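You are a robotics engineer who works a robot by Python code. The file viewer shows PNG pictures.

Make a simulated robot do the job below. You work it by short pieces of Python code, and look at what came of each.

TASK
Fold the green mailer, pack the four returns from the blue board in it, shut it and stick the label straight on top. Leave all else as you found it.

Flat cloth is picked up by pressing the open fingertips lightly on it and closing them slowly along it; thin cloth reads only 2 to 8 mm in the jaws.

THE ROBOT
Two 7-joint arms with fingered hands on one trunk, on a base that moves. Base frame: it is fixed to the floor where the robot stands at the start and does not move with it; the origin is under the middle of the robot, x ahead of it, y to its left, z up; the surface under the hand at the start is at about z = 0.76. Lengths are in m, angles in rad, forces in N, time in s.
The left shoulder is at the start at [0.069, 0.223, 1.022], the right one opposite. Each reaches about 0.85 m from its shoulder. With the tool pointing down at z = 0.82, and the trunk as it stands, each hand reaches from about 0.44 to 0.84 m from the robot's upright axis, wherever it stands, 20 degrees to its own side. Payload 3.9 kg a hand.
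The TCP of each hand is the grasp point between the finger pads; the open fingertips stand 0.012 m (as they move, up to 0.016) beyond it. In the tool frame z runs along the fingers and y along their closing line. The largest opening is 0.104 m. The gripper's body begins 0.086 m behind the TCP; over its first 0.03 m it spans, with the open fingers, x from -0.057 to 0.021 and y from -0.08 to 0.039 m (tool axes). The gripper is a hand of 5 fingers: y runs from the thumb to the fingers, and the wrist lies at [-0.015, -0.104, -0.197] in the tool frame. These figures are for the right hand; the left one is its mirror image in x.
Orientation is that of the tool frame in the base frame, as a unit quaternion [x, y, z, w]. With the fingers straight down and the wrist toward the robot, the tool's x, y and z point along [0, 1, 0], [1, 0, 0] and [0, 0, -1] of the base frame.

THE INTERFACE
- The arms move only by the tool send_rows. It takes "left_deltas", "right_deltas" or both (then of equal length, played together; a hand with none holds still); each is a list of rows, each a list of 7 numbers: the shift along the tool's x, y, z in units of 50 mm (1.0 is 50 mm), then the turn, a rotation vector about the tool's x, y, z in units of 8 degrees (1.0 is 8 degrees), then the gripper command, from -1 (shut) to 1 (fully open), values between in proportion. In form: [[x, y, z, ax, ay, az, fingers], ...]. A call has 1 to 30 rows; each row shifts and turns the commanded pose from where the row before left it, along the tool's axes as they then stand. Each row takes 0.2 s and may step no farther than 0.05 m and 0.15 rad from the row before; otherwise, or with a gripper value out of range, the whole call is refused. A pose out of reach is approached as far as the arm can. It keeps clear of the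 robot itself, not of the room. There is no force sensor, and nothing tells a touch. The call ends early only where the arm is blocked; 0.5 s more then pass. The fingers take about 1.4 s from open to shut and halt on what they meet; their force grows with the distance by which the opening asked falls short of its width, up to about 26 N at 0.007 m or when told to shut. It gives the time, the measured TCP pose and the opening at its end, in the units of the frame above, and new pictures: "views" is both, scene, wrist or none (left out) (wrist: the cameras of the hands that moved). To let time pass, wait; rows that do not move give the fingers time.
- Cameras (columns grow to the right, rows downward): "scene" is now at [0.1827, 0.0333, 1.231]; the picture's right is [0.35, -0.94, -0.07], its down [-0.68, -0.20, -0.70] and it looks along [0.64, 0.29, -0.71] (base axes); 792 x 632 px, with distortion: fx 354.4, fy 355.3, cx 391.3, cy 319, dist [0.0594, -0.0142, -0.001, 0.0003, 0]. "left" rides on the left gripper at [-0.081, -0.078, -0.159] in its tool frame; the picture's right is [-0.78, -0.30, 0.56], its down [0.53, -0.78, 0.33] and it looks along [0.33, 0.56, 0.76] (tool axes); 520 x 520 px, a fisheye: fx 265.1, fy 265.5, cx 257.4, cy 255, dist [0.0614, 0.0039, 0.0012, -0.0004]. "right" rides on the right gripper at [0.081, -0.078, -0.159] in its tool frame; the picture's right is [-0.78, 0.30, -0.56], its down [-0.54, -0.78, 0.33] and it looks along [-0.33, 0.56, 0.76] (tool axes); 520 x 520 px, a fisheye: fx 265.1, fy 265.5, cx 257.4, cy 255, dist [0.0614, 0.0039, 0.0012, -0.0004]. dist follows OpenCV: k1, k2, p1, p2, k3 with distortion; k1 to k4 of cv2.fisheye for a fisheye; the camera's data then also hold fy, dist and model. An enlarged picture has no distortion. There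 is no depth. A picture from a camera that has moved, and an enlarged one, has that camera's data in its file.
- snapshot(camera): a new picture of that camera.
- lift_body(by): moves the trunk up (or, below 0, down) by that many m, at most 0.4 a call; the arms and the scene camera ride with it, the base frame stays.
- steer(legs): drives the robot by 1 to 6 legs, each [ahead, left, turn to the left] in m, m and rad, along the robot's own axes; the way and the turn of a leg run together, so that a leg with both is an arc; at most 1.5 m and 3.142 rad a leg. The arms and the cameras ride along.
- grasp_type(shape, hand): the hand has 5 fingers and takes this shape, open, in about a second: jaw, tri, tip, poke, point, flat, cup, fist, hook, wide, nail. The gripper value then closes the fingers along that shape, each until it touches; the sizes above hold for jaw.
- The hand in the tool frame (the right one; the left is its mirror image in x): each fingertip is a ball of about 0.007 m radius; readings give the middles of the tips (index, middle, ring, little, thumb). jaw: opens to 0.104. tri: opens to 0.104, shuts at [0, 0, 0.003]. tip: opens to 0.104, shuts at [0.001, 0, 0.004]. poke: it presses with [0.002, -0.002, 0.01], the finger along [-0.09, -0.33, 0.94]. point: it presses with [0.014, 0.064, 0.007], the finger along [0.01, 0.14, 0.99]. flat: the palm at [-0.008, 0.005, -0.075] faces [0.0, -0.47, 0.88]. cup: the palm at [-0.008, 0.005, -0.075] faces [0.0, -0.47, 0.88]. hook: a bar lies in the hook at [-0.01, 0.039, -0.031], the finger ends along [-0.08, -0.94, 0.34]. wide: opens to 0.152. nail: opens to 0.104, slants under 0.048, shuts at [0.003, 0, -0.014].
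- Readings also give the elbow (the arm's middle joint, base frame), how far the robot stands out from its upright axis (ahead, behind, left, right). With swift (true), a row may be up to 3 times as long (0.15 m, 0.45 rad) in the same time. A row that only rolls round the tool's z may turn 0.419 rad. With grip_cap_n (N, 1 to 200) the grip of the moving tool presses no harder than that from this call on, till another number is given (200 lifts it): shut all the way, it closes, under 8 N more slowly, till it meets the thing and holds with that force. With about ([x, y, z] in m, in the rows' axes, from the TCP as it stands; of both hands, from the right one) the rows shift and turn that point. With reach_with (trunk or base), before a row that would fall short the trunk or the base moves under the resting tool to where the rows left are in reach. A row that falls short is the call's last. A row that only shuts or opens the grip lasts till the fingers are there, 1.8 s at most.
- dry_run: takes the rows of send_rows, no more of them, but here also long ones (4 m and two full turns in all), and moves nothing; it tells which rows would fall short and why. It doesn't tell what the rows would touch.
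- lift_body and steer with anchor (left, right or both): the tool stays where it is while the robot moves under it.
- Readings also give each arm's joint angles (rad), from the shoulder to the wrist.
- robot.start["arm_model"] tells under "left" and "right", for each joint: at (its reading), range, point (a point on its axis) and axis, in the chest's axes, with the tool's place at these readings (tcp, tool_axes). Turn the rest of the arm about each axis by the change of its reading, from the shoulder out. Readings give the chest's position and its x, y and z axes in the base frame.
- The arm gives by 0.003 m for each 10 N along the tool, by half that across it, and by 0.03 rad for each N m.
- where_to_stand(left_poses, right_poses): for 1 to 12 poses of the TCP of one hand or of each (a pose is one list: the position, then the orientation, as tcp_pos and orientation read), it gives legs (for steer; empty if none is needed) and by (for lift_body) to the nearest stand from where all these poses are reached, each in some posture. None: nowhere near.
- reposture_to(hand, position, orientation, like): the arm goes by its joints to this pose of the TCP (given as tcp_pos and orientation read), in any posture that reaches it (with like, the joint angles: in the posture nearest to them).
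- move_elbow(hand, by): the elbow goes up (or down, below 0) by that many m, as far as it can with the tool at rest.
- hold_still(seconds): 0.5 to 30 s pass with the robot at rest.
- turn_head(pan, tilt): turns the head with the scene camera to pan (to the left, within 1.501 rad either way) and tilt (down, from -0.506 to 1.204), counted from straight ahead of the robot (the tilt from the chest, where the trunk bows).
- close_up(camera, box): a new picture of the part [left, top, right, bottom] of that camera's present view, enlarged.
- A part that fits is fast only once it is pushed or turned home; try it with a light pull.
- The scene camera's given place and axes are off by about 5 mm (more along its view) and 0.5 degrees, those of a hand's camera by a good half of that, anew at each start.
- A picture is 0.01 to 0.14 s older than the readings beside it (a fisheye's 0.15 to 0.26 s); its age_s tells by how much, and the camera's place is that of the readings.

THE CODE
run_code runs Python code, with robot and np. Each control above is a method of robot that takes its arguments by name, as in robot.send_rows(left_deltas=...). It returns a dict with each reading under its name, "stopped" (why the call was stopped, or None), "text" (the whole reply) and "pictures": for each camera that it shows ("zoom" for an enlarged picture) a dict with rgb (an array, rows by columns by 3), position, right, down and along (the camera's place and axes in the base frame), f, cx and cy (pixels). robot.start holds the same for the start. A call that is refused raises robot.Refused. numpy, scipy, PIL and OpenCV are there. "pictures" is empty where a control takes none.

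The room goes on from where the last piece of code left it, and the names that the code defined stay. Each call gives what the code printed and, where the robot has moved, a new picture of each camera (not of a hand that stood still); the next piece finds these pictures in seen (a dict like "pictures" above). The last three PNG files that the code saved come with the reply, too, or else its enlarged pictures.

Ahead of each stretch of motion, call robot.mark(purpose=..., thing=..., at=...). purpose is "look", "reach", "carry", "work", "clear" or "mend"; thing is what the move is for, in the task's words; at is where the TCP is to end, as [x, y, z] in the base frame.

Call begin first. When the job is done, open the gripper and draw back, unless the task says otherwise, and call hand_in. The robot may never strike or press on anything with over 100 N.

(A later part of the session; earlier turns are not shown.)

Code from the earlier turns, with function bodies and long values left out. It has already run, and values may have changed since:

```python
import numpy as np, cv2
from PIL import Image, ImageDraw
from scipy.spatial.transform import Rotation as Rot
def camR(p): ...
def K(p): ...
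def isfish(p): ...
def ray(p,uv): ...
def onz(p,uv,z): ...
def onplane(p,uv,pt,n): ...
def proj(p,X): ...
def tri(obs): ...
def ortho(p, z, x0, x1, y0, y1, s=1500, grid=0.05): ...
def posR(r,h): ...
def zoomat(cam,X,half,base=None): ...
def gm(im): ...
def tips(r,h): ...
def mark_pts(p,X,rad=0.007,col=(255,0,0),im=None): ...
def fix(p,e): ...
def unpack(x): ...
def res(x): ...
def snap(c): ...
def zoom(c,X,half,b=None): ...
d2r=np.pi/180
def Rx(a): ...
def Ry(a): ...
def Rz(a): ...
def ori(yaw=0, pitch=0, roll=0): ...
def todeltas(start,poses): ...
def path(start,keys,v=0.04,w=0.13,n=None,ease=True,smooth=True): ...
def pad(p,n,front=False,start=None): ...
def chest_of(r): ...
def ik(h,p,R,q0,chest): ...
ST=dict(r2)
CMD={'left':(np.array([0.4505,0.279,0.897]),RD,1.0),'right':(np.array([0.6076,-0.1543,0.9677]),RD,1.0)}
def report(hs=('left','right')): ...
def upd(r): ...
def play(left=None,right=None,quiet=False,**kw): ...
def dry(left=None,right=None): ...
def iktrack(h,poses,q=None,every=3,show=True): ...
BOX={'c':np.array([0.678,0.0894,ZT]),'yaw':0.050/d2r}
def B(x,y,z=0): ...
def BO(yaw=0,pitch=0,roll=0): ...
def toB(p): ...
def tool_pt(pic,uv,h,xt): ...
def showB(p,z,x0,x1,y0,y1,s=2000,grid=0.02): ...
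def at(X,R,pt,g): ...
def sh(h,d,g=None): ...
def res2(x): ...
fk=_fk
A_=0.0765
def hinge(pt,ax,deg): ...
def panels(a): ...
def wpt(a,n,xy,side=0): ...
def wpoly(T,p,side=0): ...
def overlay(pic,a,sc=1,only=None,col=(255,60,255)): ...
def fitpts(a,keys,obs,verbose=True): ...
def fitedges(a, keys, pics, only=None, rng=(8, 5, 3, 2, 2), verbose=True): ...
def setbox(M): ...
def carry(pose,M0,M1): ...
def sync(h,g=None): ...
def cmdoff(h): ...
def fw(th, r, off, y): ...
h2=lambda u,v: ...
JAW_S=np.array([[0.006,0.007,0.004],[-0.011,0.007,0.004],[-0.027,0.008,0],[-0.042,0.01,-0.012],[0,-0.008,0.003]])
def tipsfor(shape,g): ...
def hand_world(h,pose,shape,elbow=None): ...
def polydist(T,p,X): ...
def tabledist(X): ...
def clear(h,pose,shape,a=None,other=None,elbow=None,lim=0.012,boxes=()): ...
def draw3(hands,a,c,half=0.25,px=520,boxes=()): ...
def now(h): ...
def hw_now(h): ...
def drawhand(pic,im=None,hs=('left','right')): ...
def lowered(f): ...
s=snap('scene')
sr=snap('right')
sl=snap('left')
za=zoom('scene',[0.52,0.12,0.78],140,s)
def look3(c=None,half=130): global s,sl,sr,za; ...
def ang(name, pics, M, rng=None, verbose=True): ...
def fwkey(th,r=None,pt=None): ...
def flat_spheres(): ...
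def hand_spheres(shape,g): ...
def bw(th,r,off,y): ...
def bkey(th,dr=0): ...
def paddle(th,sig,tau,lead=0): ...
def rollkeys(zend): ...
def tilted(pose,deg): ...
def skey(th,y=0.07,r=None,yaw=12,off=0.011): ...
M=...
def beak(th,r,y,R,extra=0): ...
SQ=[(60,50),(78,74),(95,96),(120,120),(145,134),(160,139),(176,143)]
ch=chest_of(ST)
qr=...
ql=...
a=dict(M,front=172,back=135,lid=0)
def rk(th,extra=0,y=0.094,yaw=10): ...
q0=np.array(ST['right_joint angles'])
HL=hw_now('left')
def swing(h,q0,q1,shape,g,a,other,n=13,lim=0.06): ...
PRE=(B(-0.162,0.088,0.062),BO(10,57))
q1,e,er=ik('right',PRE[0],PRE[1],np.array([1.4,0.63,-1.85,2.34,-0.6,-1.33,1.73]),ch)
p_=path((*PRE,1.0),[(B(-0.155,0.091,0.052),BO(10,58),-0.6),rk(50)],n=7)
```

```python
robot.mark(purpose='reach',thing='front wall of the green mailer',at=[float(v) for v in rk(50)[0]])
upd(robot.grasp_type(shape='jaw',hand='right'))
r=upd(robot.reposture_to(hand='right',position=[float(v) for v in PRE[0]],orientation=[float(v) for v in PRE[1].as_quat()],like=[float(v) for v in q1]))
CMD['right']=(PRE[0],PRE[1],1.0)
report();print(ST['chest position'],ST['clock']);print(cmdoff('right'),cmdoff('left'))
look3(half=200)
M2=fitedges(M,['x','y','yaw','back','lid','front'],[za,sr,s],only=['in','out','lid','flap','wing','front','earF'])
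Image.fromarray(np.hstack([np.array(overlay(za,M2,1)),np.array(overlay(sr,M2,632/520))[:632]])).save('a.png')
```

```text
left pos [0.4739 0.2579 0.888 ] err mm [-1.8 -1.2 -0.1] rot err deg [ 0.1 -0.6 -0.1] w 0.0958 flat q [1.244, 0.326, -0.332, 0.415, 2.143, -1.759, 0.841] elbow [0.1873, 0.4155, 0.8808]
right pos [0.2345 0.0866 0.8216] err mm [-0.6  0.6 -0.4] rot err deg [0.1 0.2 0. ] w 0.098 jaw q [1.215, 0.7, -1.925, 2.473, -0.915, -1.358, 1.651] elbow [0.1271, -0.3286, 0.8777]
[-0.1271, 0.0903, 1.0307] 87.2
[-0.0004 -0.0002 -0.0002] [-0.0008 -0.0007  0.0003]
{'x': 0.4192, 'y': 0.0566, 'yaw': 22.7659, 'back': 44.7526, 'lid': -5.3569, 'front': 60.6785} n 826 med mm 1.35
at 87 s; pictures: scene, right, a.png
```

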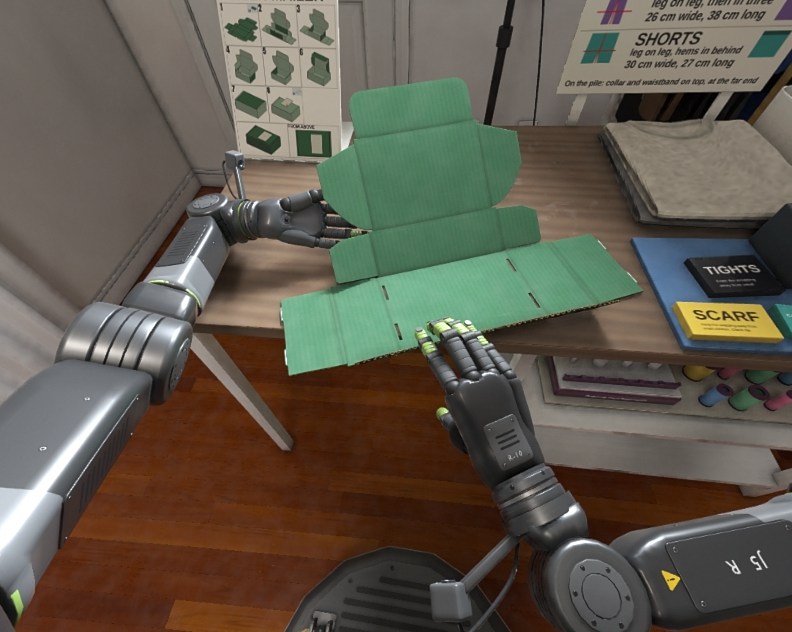

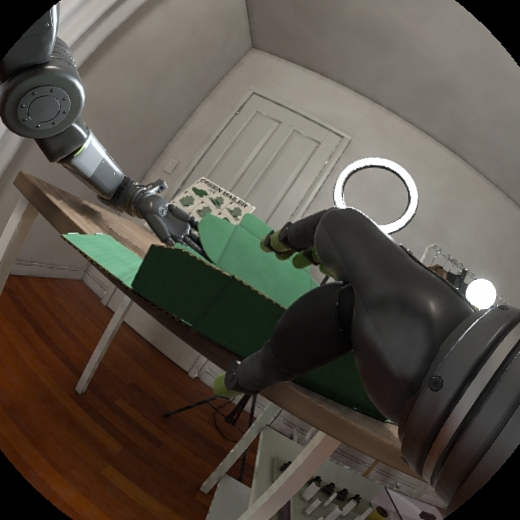

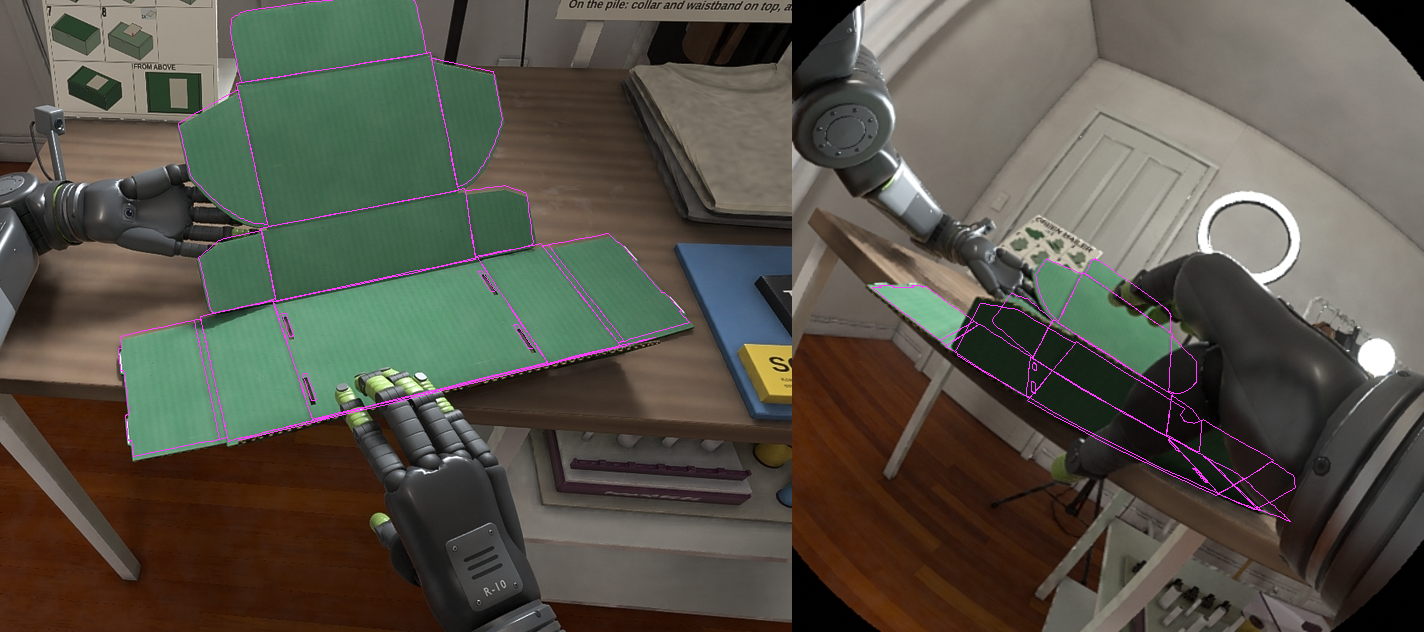

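```python
M2=fitedges(M2,['x','y','yaw','back','lid','front','inL','inR','earBL','wingL','wingR','flap'],[za,s],only=['in','lid','flap','wing','earB','slot'],rng=(10,8,5,3,2,2))
overlay(za,M2,2).save('a.png')
overlay(sr,M2,2.4).save('b.png')
```

```text
{'x': 0.4139, 'y': 0.0564, 'yaw': 22.6093, 'back': 43.3864, 'lid': -3.6033, 'front': 60.6785, 'inL': 1.9896, 'inR': 1.3816, 'earBL': 10.4894, 'wingL': 0.929, 'wingR': 1.3858, 'flap': 3.5091} n 524 med mm 0.49
at 87 s; pictures: a.png, b.png
```

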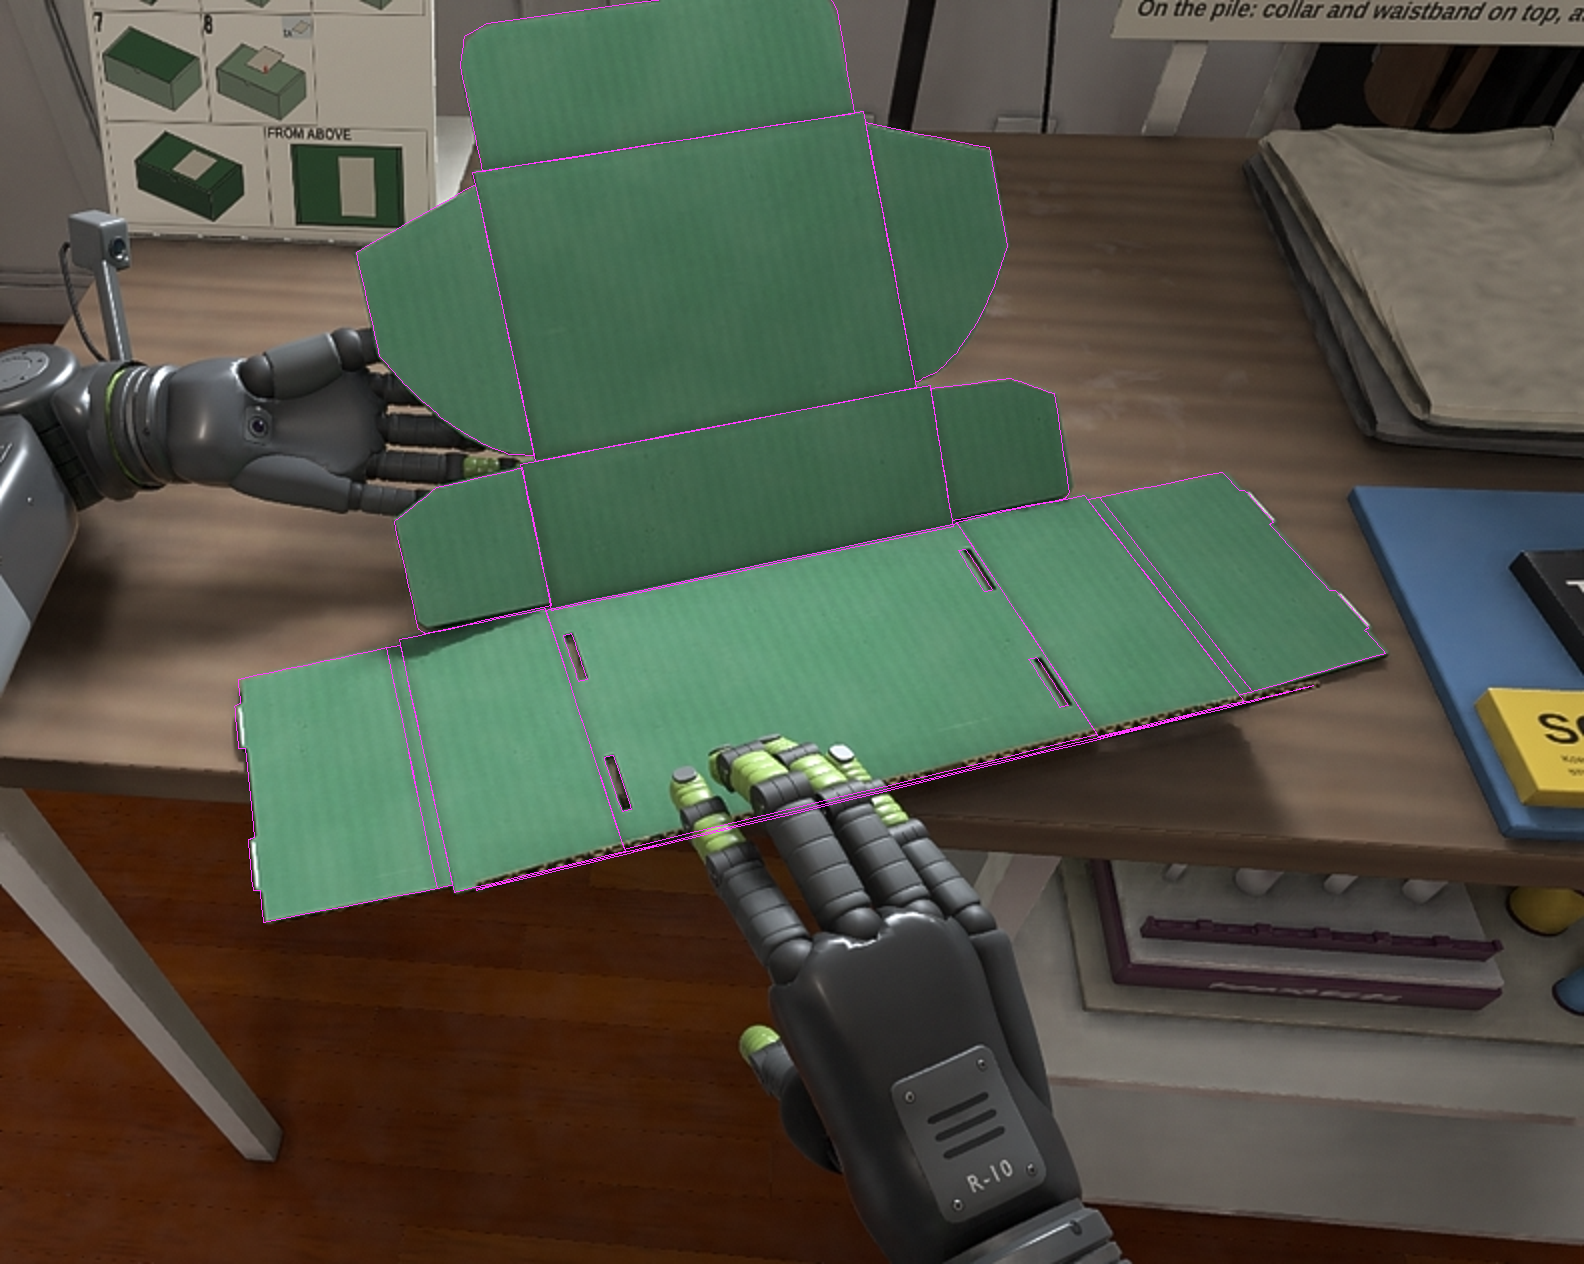

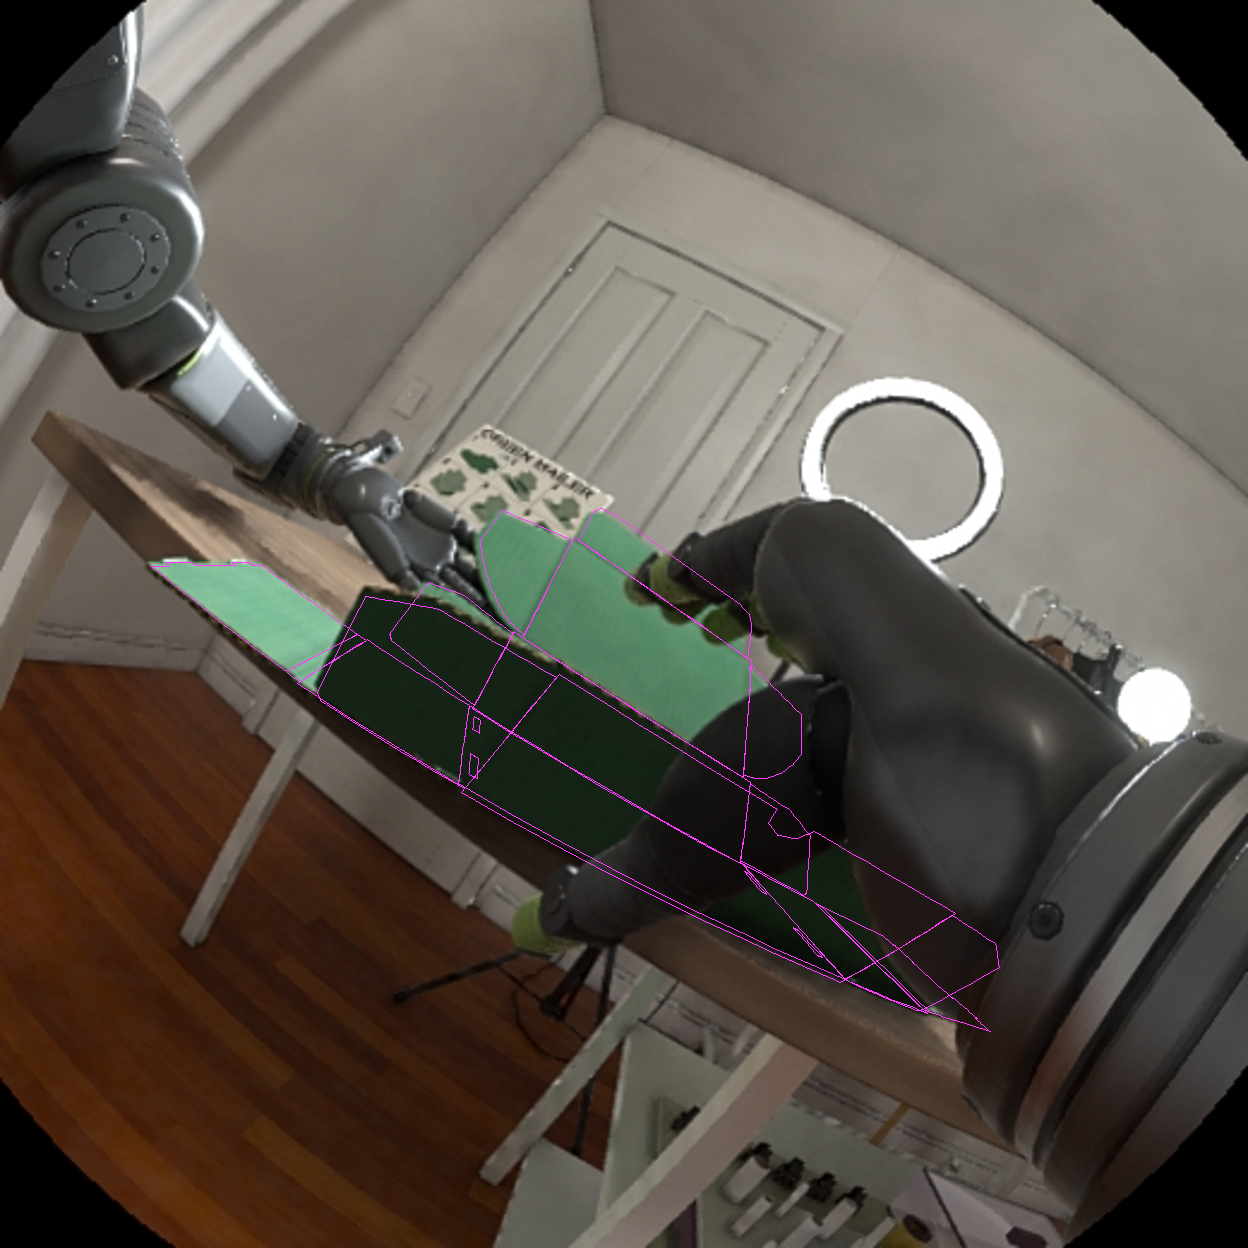

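```python
M=dict(M2,front=62,flap=0,wingL=0,wingR=0);setbox(M)
print(toB(tips(ST,'left')).round(3), toB(CMD['left'][0]), toB(bkey(44)[0]), (bkey(44)[1]*CMD['left'][1].inv()).as_rotvec()/d2r)
pa=path(CMD['right'],[(B(-0.153,0.089,0.053),BO(10,58),-0.7),rk(54,y=0.092)],n=7)
for x in pa: print(toB(x[0]).round(3),round(x[2],2),clear('right',x,'jaw',M,lim=0.012))
fs=np.array([60,66,73,81,90,99,107,112]);bs=np.array([48,56,66,77,88,99,108,113])
pr=pa+[rk(f_,y=0.092) for f_ in fs]
pl=[CMD['left']]*5+path(CMD['left'],[bkey(44)],n=2)+[bkey(b_) for b_ in bs]
rows=np.array(todeltas(CMD['left'],pl));print(np.linalg.norm(rows[:,:3],axis=1).round(2),np.linalg.norm(rows[:,3:6],axis=1).round(2))
dry(pl,pr)
```

```text
[[0.172 0.095 0.067]
 [0.153 0.091 0.051]
 [0.139 0.104 0.037]
 [0.125 0.134 0.031]
 [0.202 0.131 0.091]] [0.135  0.1634 0.1281] [0.1194 0.1702 0.127 ] [-0.5329  2.9748  5.78  ]
[-0.154  0.095  0.062] 0.83 
[-0.155  0.092  0.061] 0.5 
[-0.155  0.091  0.06 ] 0.17 
[-0.155  0.09   0.058] -0.17 
[-0.154  0.089  0.055] -0.5 
[-0.146  0.09   0.05 ] -0.83 
[-0.131  0.091  0.044] -1.0 front:m2 6,m3 6,r3 6
[0.   0.   0.   0.   0.   0.17 0.17 0.15 0.29 0.38 0.44 0.46 0.42 0.32 0.17] [0.   0.   0.   0.   0.   0.41 0.41 0.55 1.09 1.42 1.61 1.61 1.37 1.09 0.6 ]
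every row is in reach
left fingertips at the last pose, as now bent (base frame): [[0.425, 0.17, 0.852], [0.433, 0.169, 0.829], [0.437, 0.185, 0.812], [0.431, 0.217, 0.8], [0.408, 0.2, 0.894]]
right fingertips at the last pose, as now bent (base frame): [[0.344, 0.14, 0.863], [0.355, 0.127, 0.865], [0.362, 0.111, 0.867], [0.357, 0.09, 0.877], [0.284, 0.094, 0.776]]
at 87 s; pictures: scene
```

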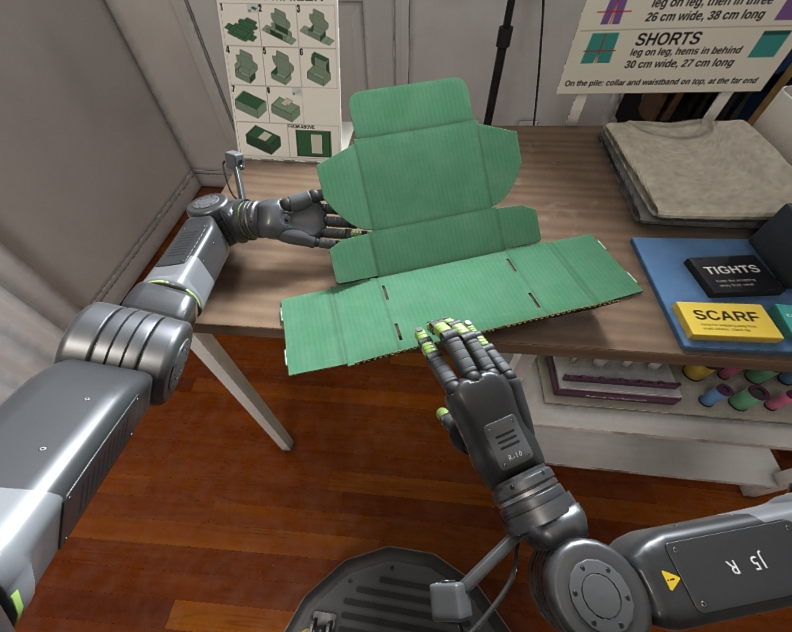

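```python
def ease(n): 
    w=np.ones(n);w[0]=w[-1]=0.55;return np.cumsum(w)/w.sum()
u=ease(13);fs=56+(112-56)*u;bs=44+(113-44)*u
pr=pa+[rk(f_,y=0.092) for f_ in fs]
pl=[CMD['left']]*4+path(CMD['left'],[bkey(44)],n=3)+[bkey(b_) for b_ in bs]
rows=np.array(todeltas(CMD['left'],pl));print(np.linalg.norm(rows[:,3:6],axis=1).max())
robot.mark(purpose='work',thing='front and back walls of the green mailer',at=[float(v) for v in pr[-1][0]])
play(pl,pr)
print(toB(tips(ST,'left')).round(3),toB(tips(ST,'right')).round(3))
look3(half=200)
M2=fitedges(dict(M,front=110,back=105,lid=0),['x','y','yaw','back','lid','front','inL','inR'],[za,s,sr],only=['in','lid','flap','wing','slot','out'],rng=(12,8,5,3,2,2))
overlay(za,M2,2).save('a.png')
```

```text
0.8373467696361652
left pos [0.343  0.2264 0.8473] err mm [-0.8 -0.5 -1.6] rot err deg [-0.2 -0.9  0.5] w 0.0958 flat q [0.976, 0.529, -0.363, 1.358, 1.843, -1.656, 0.257] elbow [0.1222, 0.4719, 0.8294]
right pos [0.3144 0.1145 0.8234] err mm [-0.2  0.3  1.2] rot err deg [ 0.1 -0.1  0.1] w 0.0 jaw q [1.419, 0.644, -1.806, 2.295, -0.518, -1.143, 1.691] elbow [0.1639, -0.3154, 0.9211]
[[0.055 0.1   0.093]
 [0.061 0.096 0.068]
 [0.072 0.111 0.053]
 [0.078 0.143 0.041]
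 [0.05  0.135 0.134]] [[-0.065  0.099  0.063]
 [-0.064  0.081  0.063]
 [-0.063  0.065  0.065]
 [-0.067  0.049  0.076]
 [-0.068  0.091  0.063]]
{'x': 0.4099, 'y': 0.0521, 'yaw': 24.1523, 'back': 102.1182, 'lid': -1.7901, 'front': 110.0, 'inL': 1.2458, 'inR': 1.3966} n 636 med mm 0.76
at 92 s; pictures: scene, right, left, a.png
```

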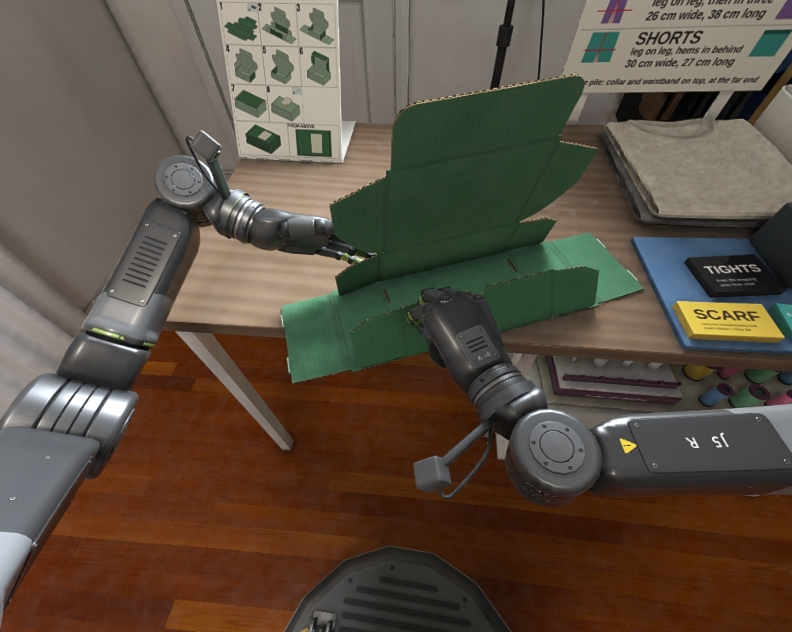

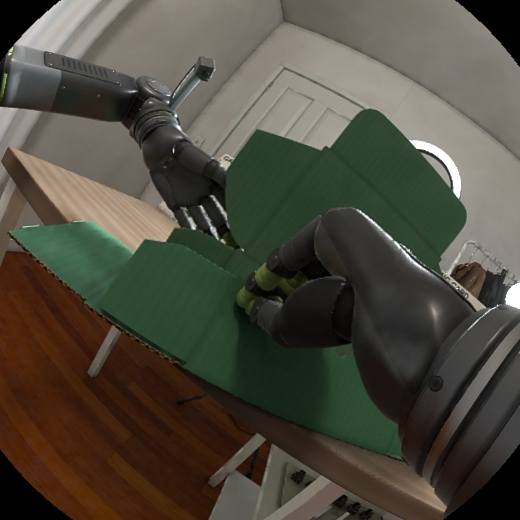

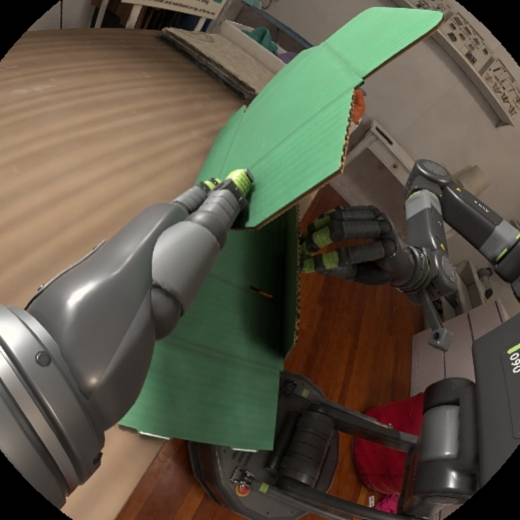

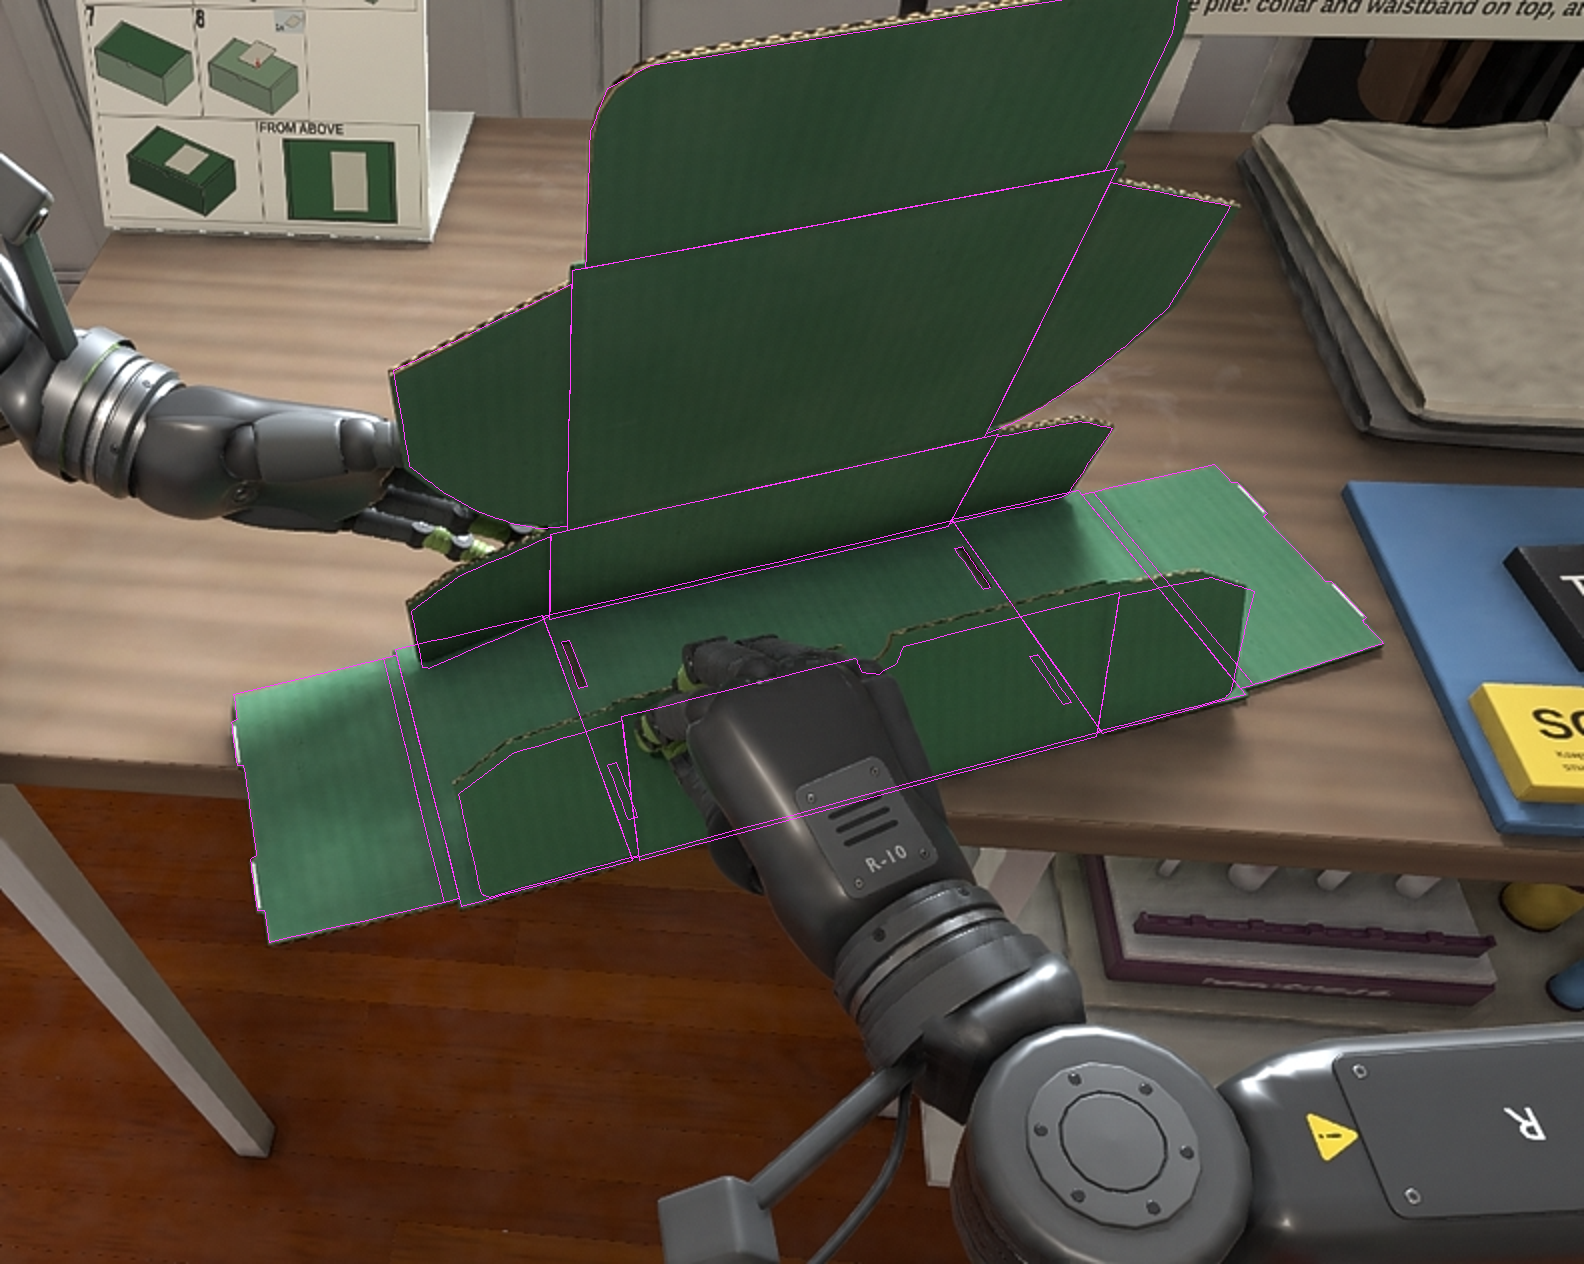

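```python
M=dict(M2,front=114);setbox(M)
def wallco(X,which):
    p=np.atleast_2d(toB(X));dx=(-(p[:,0]+A_) if which=='f' else p[:,0]-A_);dz=p[:,2]-0.0015
    return np.c_[np.hypot(dx,dz),np.degrees(np.arctan2(dz,dx)),p[:,1]]
print(wallco(tips(ST,'right'),'f').round(3));print(wallco(tips(ST,'left'),'b').round(3))
print('cmd R',toB(CMD['right'][0]),[toB(rk(t,y=0.094)[0]) for t in (112,116)])
print('cmd L',toB(CMD['left'][0]),[toB(bkey(t)[0]) for t in (106,110,113)])
def blend(h,poses,p0):
    # start from the present command and fade the offset to the nominal path
    dp=CMD[h][0]-p0[0];dR=(CMD[h][1]*p0[1].inv()).as_rotvec();n=len(poses)
    return [(p+dp*(1-(i+1)/n),Rot.from_rotvec(dR*(1-(i+1)/n))*R,g) for i,(p,R,g) in enumerate(poses)]
u=ease(11);fs=116+(178-116)*u;bs=np.interp(fs,[116,145,160,178],[110,131,136,139])
pr=blend('right',[rk(f_) for f_ in fs],rk(116));pl=blend('left',[bkey(b_) for b_ in bs],bkey(110))
for a_,b_,f_,bb in list(zip(pr,pl,fs,bs))[1::2]+[(pr[-1],pl[-1],fs[-1],bs[-1])]:
    print(round(f_),round(bb),clear('right',a_,'jaw',dict(M,front=min(f_,174),back=bb-6,lid=0),other=hand_world('left',b_,'flat')))
dry(pl,pr);
```

```text
[[  0.065 107.18    0.103]
 [  0.065 107.927   0.085]
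 [  0.067 107.932   0.069]
 [  0.077 102.386   0.053]
 [  0.064 104.593   0.095]]
[[ 0.093 98.394  0.101]
 [ 0.067 96.845  0.097]
 [ 0.052 86.082  0.111]
 [ 0.04  75.158  0.143]
 [ 0.134 97.517  0.136]]
cmd R [-0.0615  0.0957  0.0622] [array([-0.0694,  0.0935,  0.0622]), array([-0.065 ,  0.0935,  0.061 ])]
cmd L [0.0112 0.1866 0.0889] [array([0.0089, 0.1829, 0.098 ]), array([0.0042, 0.1837, 0.0929]), array([0.0008, 0.1843, 0.0889])]
126 117 front:m3 -2,r3 0,i3 1 | earFL:i3 8
138 126 front:m3 -1,t3 -1,i3 1 | earFL:i3 8
150 133 front:t3 -1,m3 2,i3 3 | earFL:i3 10 | OTHER:m2-i3 38
162 136 front:t3 -1,m3 5 | earFL:i3 12 | OTHER:i2-i3 30
175 138 table:t3 7 | floor:t3 4 | front:t3 -1 | OTHER:i2-i3 25
178 139 table:t3 4 | floor:t3 1 | front:t3 -4 | earFL:i3 11 | OTHER:i2-i3 24
every row is in reach
left fingertips at the last pose, as now bent (base frame): [[0.388, 0.151, 0.832], [0.403, 0.153, 0.811], [0.414, 0.172, 0.802], [0.414, 0.207, 0.795], [0.358, 0.175, 0.87]]
right fingertips at the last pose, as now bent (base frame): [[0.349, 0.136, 0.778], [0.358, 0.119, 0.778], [0.366, 0.105, 0.781], [0.37, 0.09, 0.792], [0.35, 0.127, 0.779]]
at 92 s; pictures: scene
```

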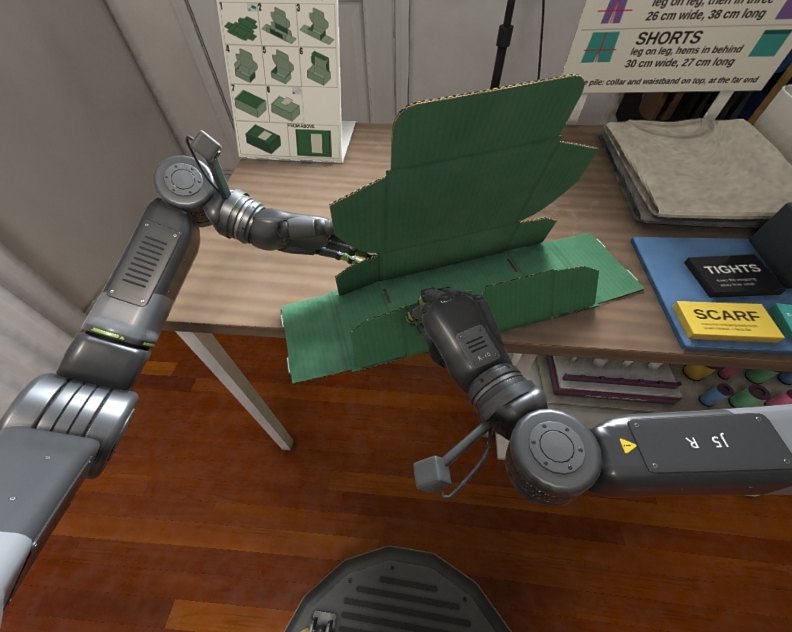

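```python
def rk(th,extra=0,y=0.095,yaw=9):
    return beak(th,np.interp(th,[60,118,175],[0.067,0.063,0.057]),y,BO(yaw,np.interp(th,[60,110,175],[59,50,41])),extra)
u=ease(11);fs=118+(176-118)*u;bs=np.interp(fs,[118,145,160,176],[110,130,135,138])
pr=blend('right',[rk(f_) for f_ in fs],rk(118));pl=blend('left',[bkey(b_) for b_ in bs],bkey(110))
print(clear('right',pr[-1],'jaw',dict(M,front=174,back=134,lid=0),other=hand_world('left',pl[-1],'flat'),lim=0.02))
robot.mark(purpose='work',thing='front and back walls of the green mailer',at=[float(v) for v in pr[-1][0]])
play(pl,pr)
look3(half=200)
M2=fitedges(dict(M,front=170,back=130,lid=0),['x','y','yaw','back','lid','inL','inR'],[za,s,sr],only=['in','lid','flap','wing','out'],rng=(12,8,5,3,2,2))
setbox(M2);print(wallco(tips(ST,'right'),'f').round(3));print(wallco(tips(ST,'left'),'b').round(3))
overlay(za,M2,2).save('a.png')
```

```text
table:t3 6 | floor:t3 3 | front:t3 -3 | lid:palm 10,r2 13,r1 13 | earFL:i3 12,t3 14 | wingL:i1 17,i2 17,palm 18 | outL:t3 18,i3 18 | OTHER:i2-i3 23
left pos [0.3148 0.2159 0.8133] err mm [-1.3 -1.7 -0. ] rot err deg [-0.1 -1.1  0.9] w 0.0958 flat q [0.888, 0.597, -0.398, 1.649, 1.642, -1.555, 0.11] elbow [0.0997, 0.4928, 0.8196]
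right pos [0.3454 0.1271 0.8029] err mm [-5.  -2.  21.9] rot err deg [ 0.9 -1.8 -0.1] w 0.0 jaw q [1.492, 0.576, -1.805, 2.154, -0.318, -1.047, 1.676] elbow [0.1829, -0.296, 0.9362]
{'x': 0.4205, 'y': 0.0548, 'yaw': 23.8688, 'back': 133.0039, 'lid': 0.1475, 'inL': 2.4497, 'inR': 0.3758} n 592 med mm 0.61
[[  0.059 134.876   0.104]
 [  0.059 135.594   0.085]
 [  0.061 135.105   0.069]
 [  0.068 126.533   0.054]
 [  0.057 132.828   0.095]]
[[  0.1   132.079   0.101]
 [  0.073 131.617   0.096]
 [  0.056 128.096   0.111]
 [  0.043 120.33    0.143]
 [  0.14  127.201   0.135]]
at 97 s; pictures: scene, right, left, a.png
```

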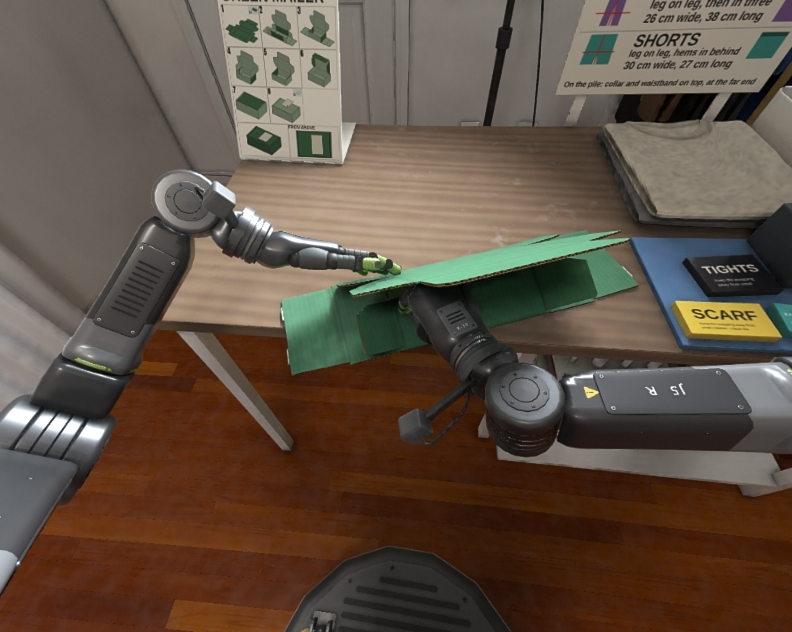

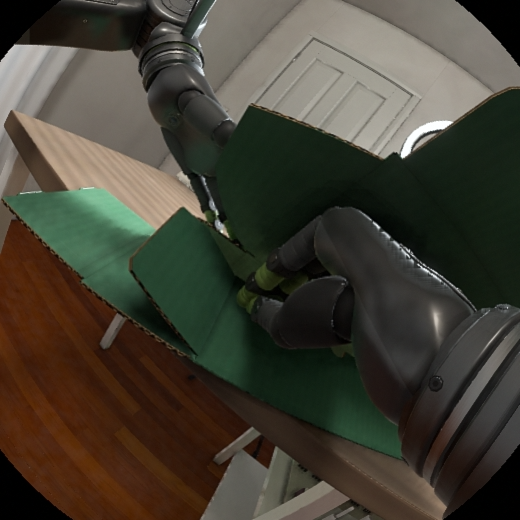

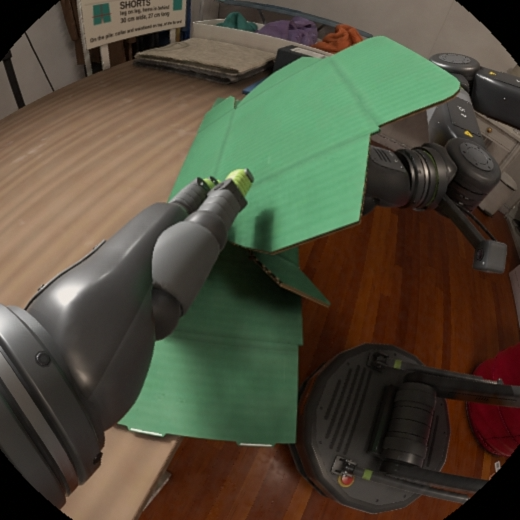

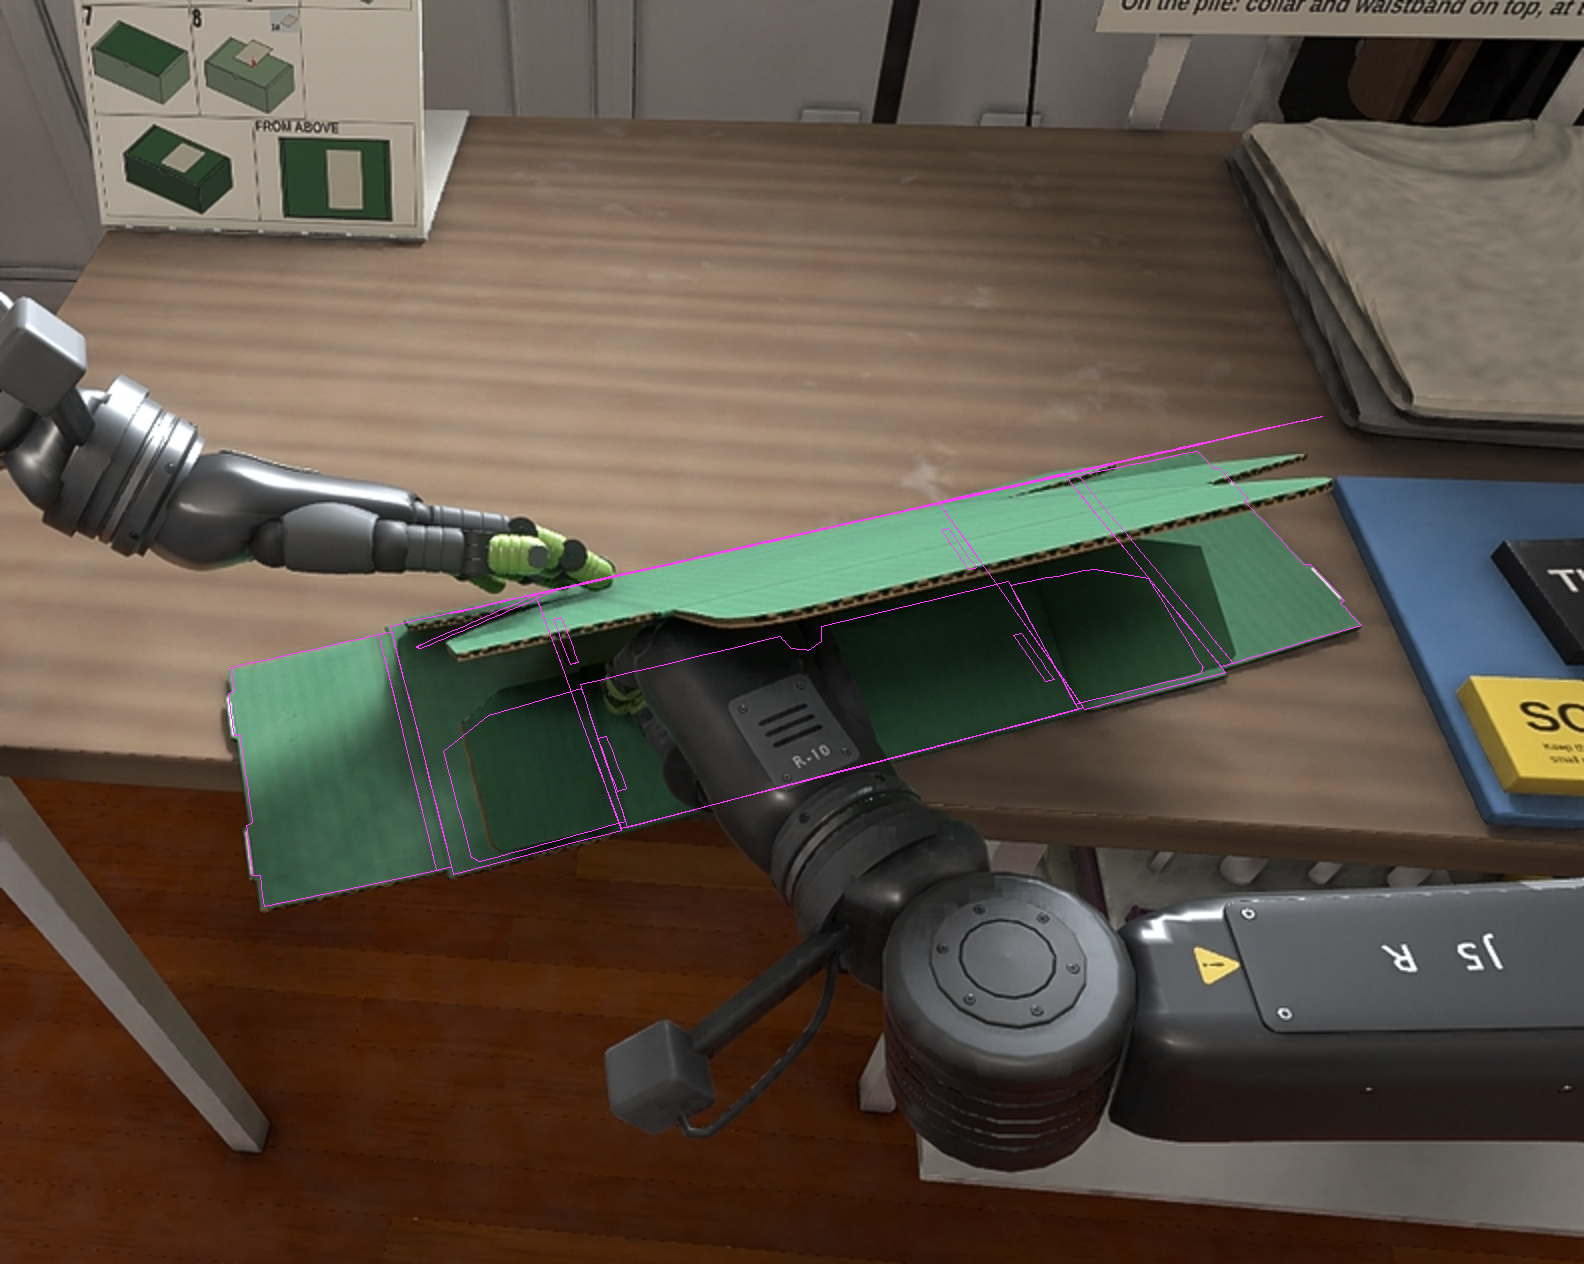

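```python
sr0,sl0,za0=sr,sl,za
M=dict(M2,front=143,back=136);setbox(M)
p,R=posR(ST,'right')
tgt=(p+np.array([0,0,0.000]),CMD['right'][1],-1)
robot.mark(purpose='work',thing='front wall of the green mailer',at=[float(v) for v in p])
play(None,path(CMD['right'],[tgt],n=2))
look3(half=200)
print(wallco(tips(ST,'right'),'f').round(3))
Image.fromarray(np.hstack([np.array(overlay(sr0,M,1.8,only=['front','earF','outL','inL'])),np.array(overlay(sr,M,1.8,only=['front','earF','outL','inL']))])).save('a.png')
zl=zoom('left',B(-0.02,0.15,0.02),110);overlay(zl,M,2,only=['front','earF','outL','inL','back','earBL']).save('b.png')
```

```text
right pos [0.3456 0.1273 0.8035] err mm [0.2 0.2 0.6] rot err deg [ 0.1 -0.1 -0.1] w 0.0 jaw q [1.511, 0.581, -1.792, 2.178, -0.253, -1.059, 1.646] elbow [0.182, -0.2966, 0.941]
[[  0.059 134.749   0.104]
 [  0.059 135.437   0.086]
 [  0.062 135.042   0.069]
 [  0.069 126.743   0.054]
 [  0.058 132.851   0.096]]
at 102 s; pictures: scene, right, a.png, b.png
```

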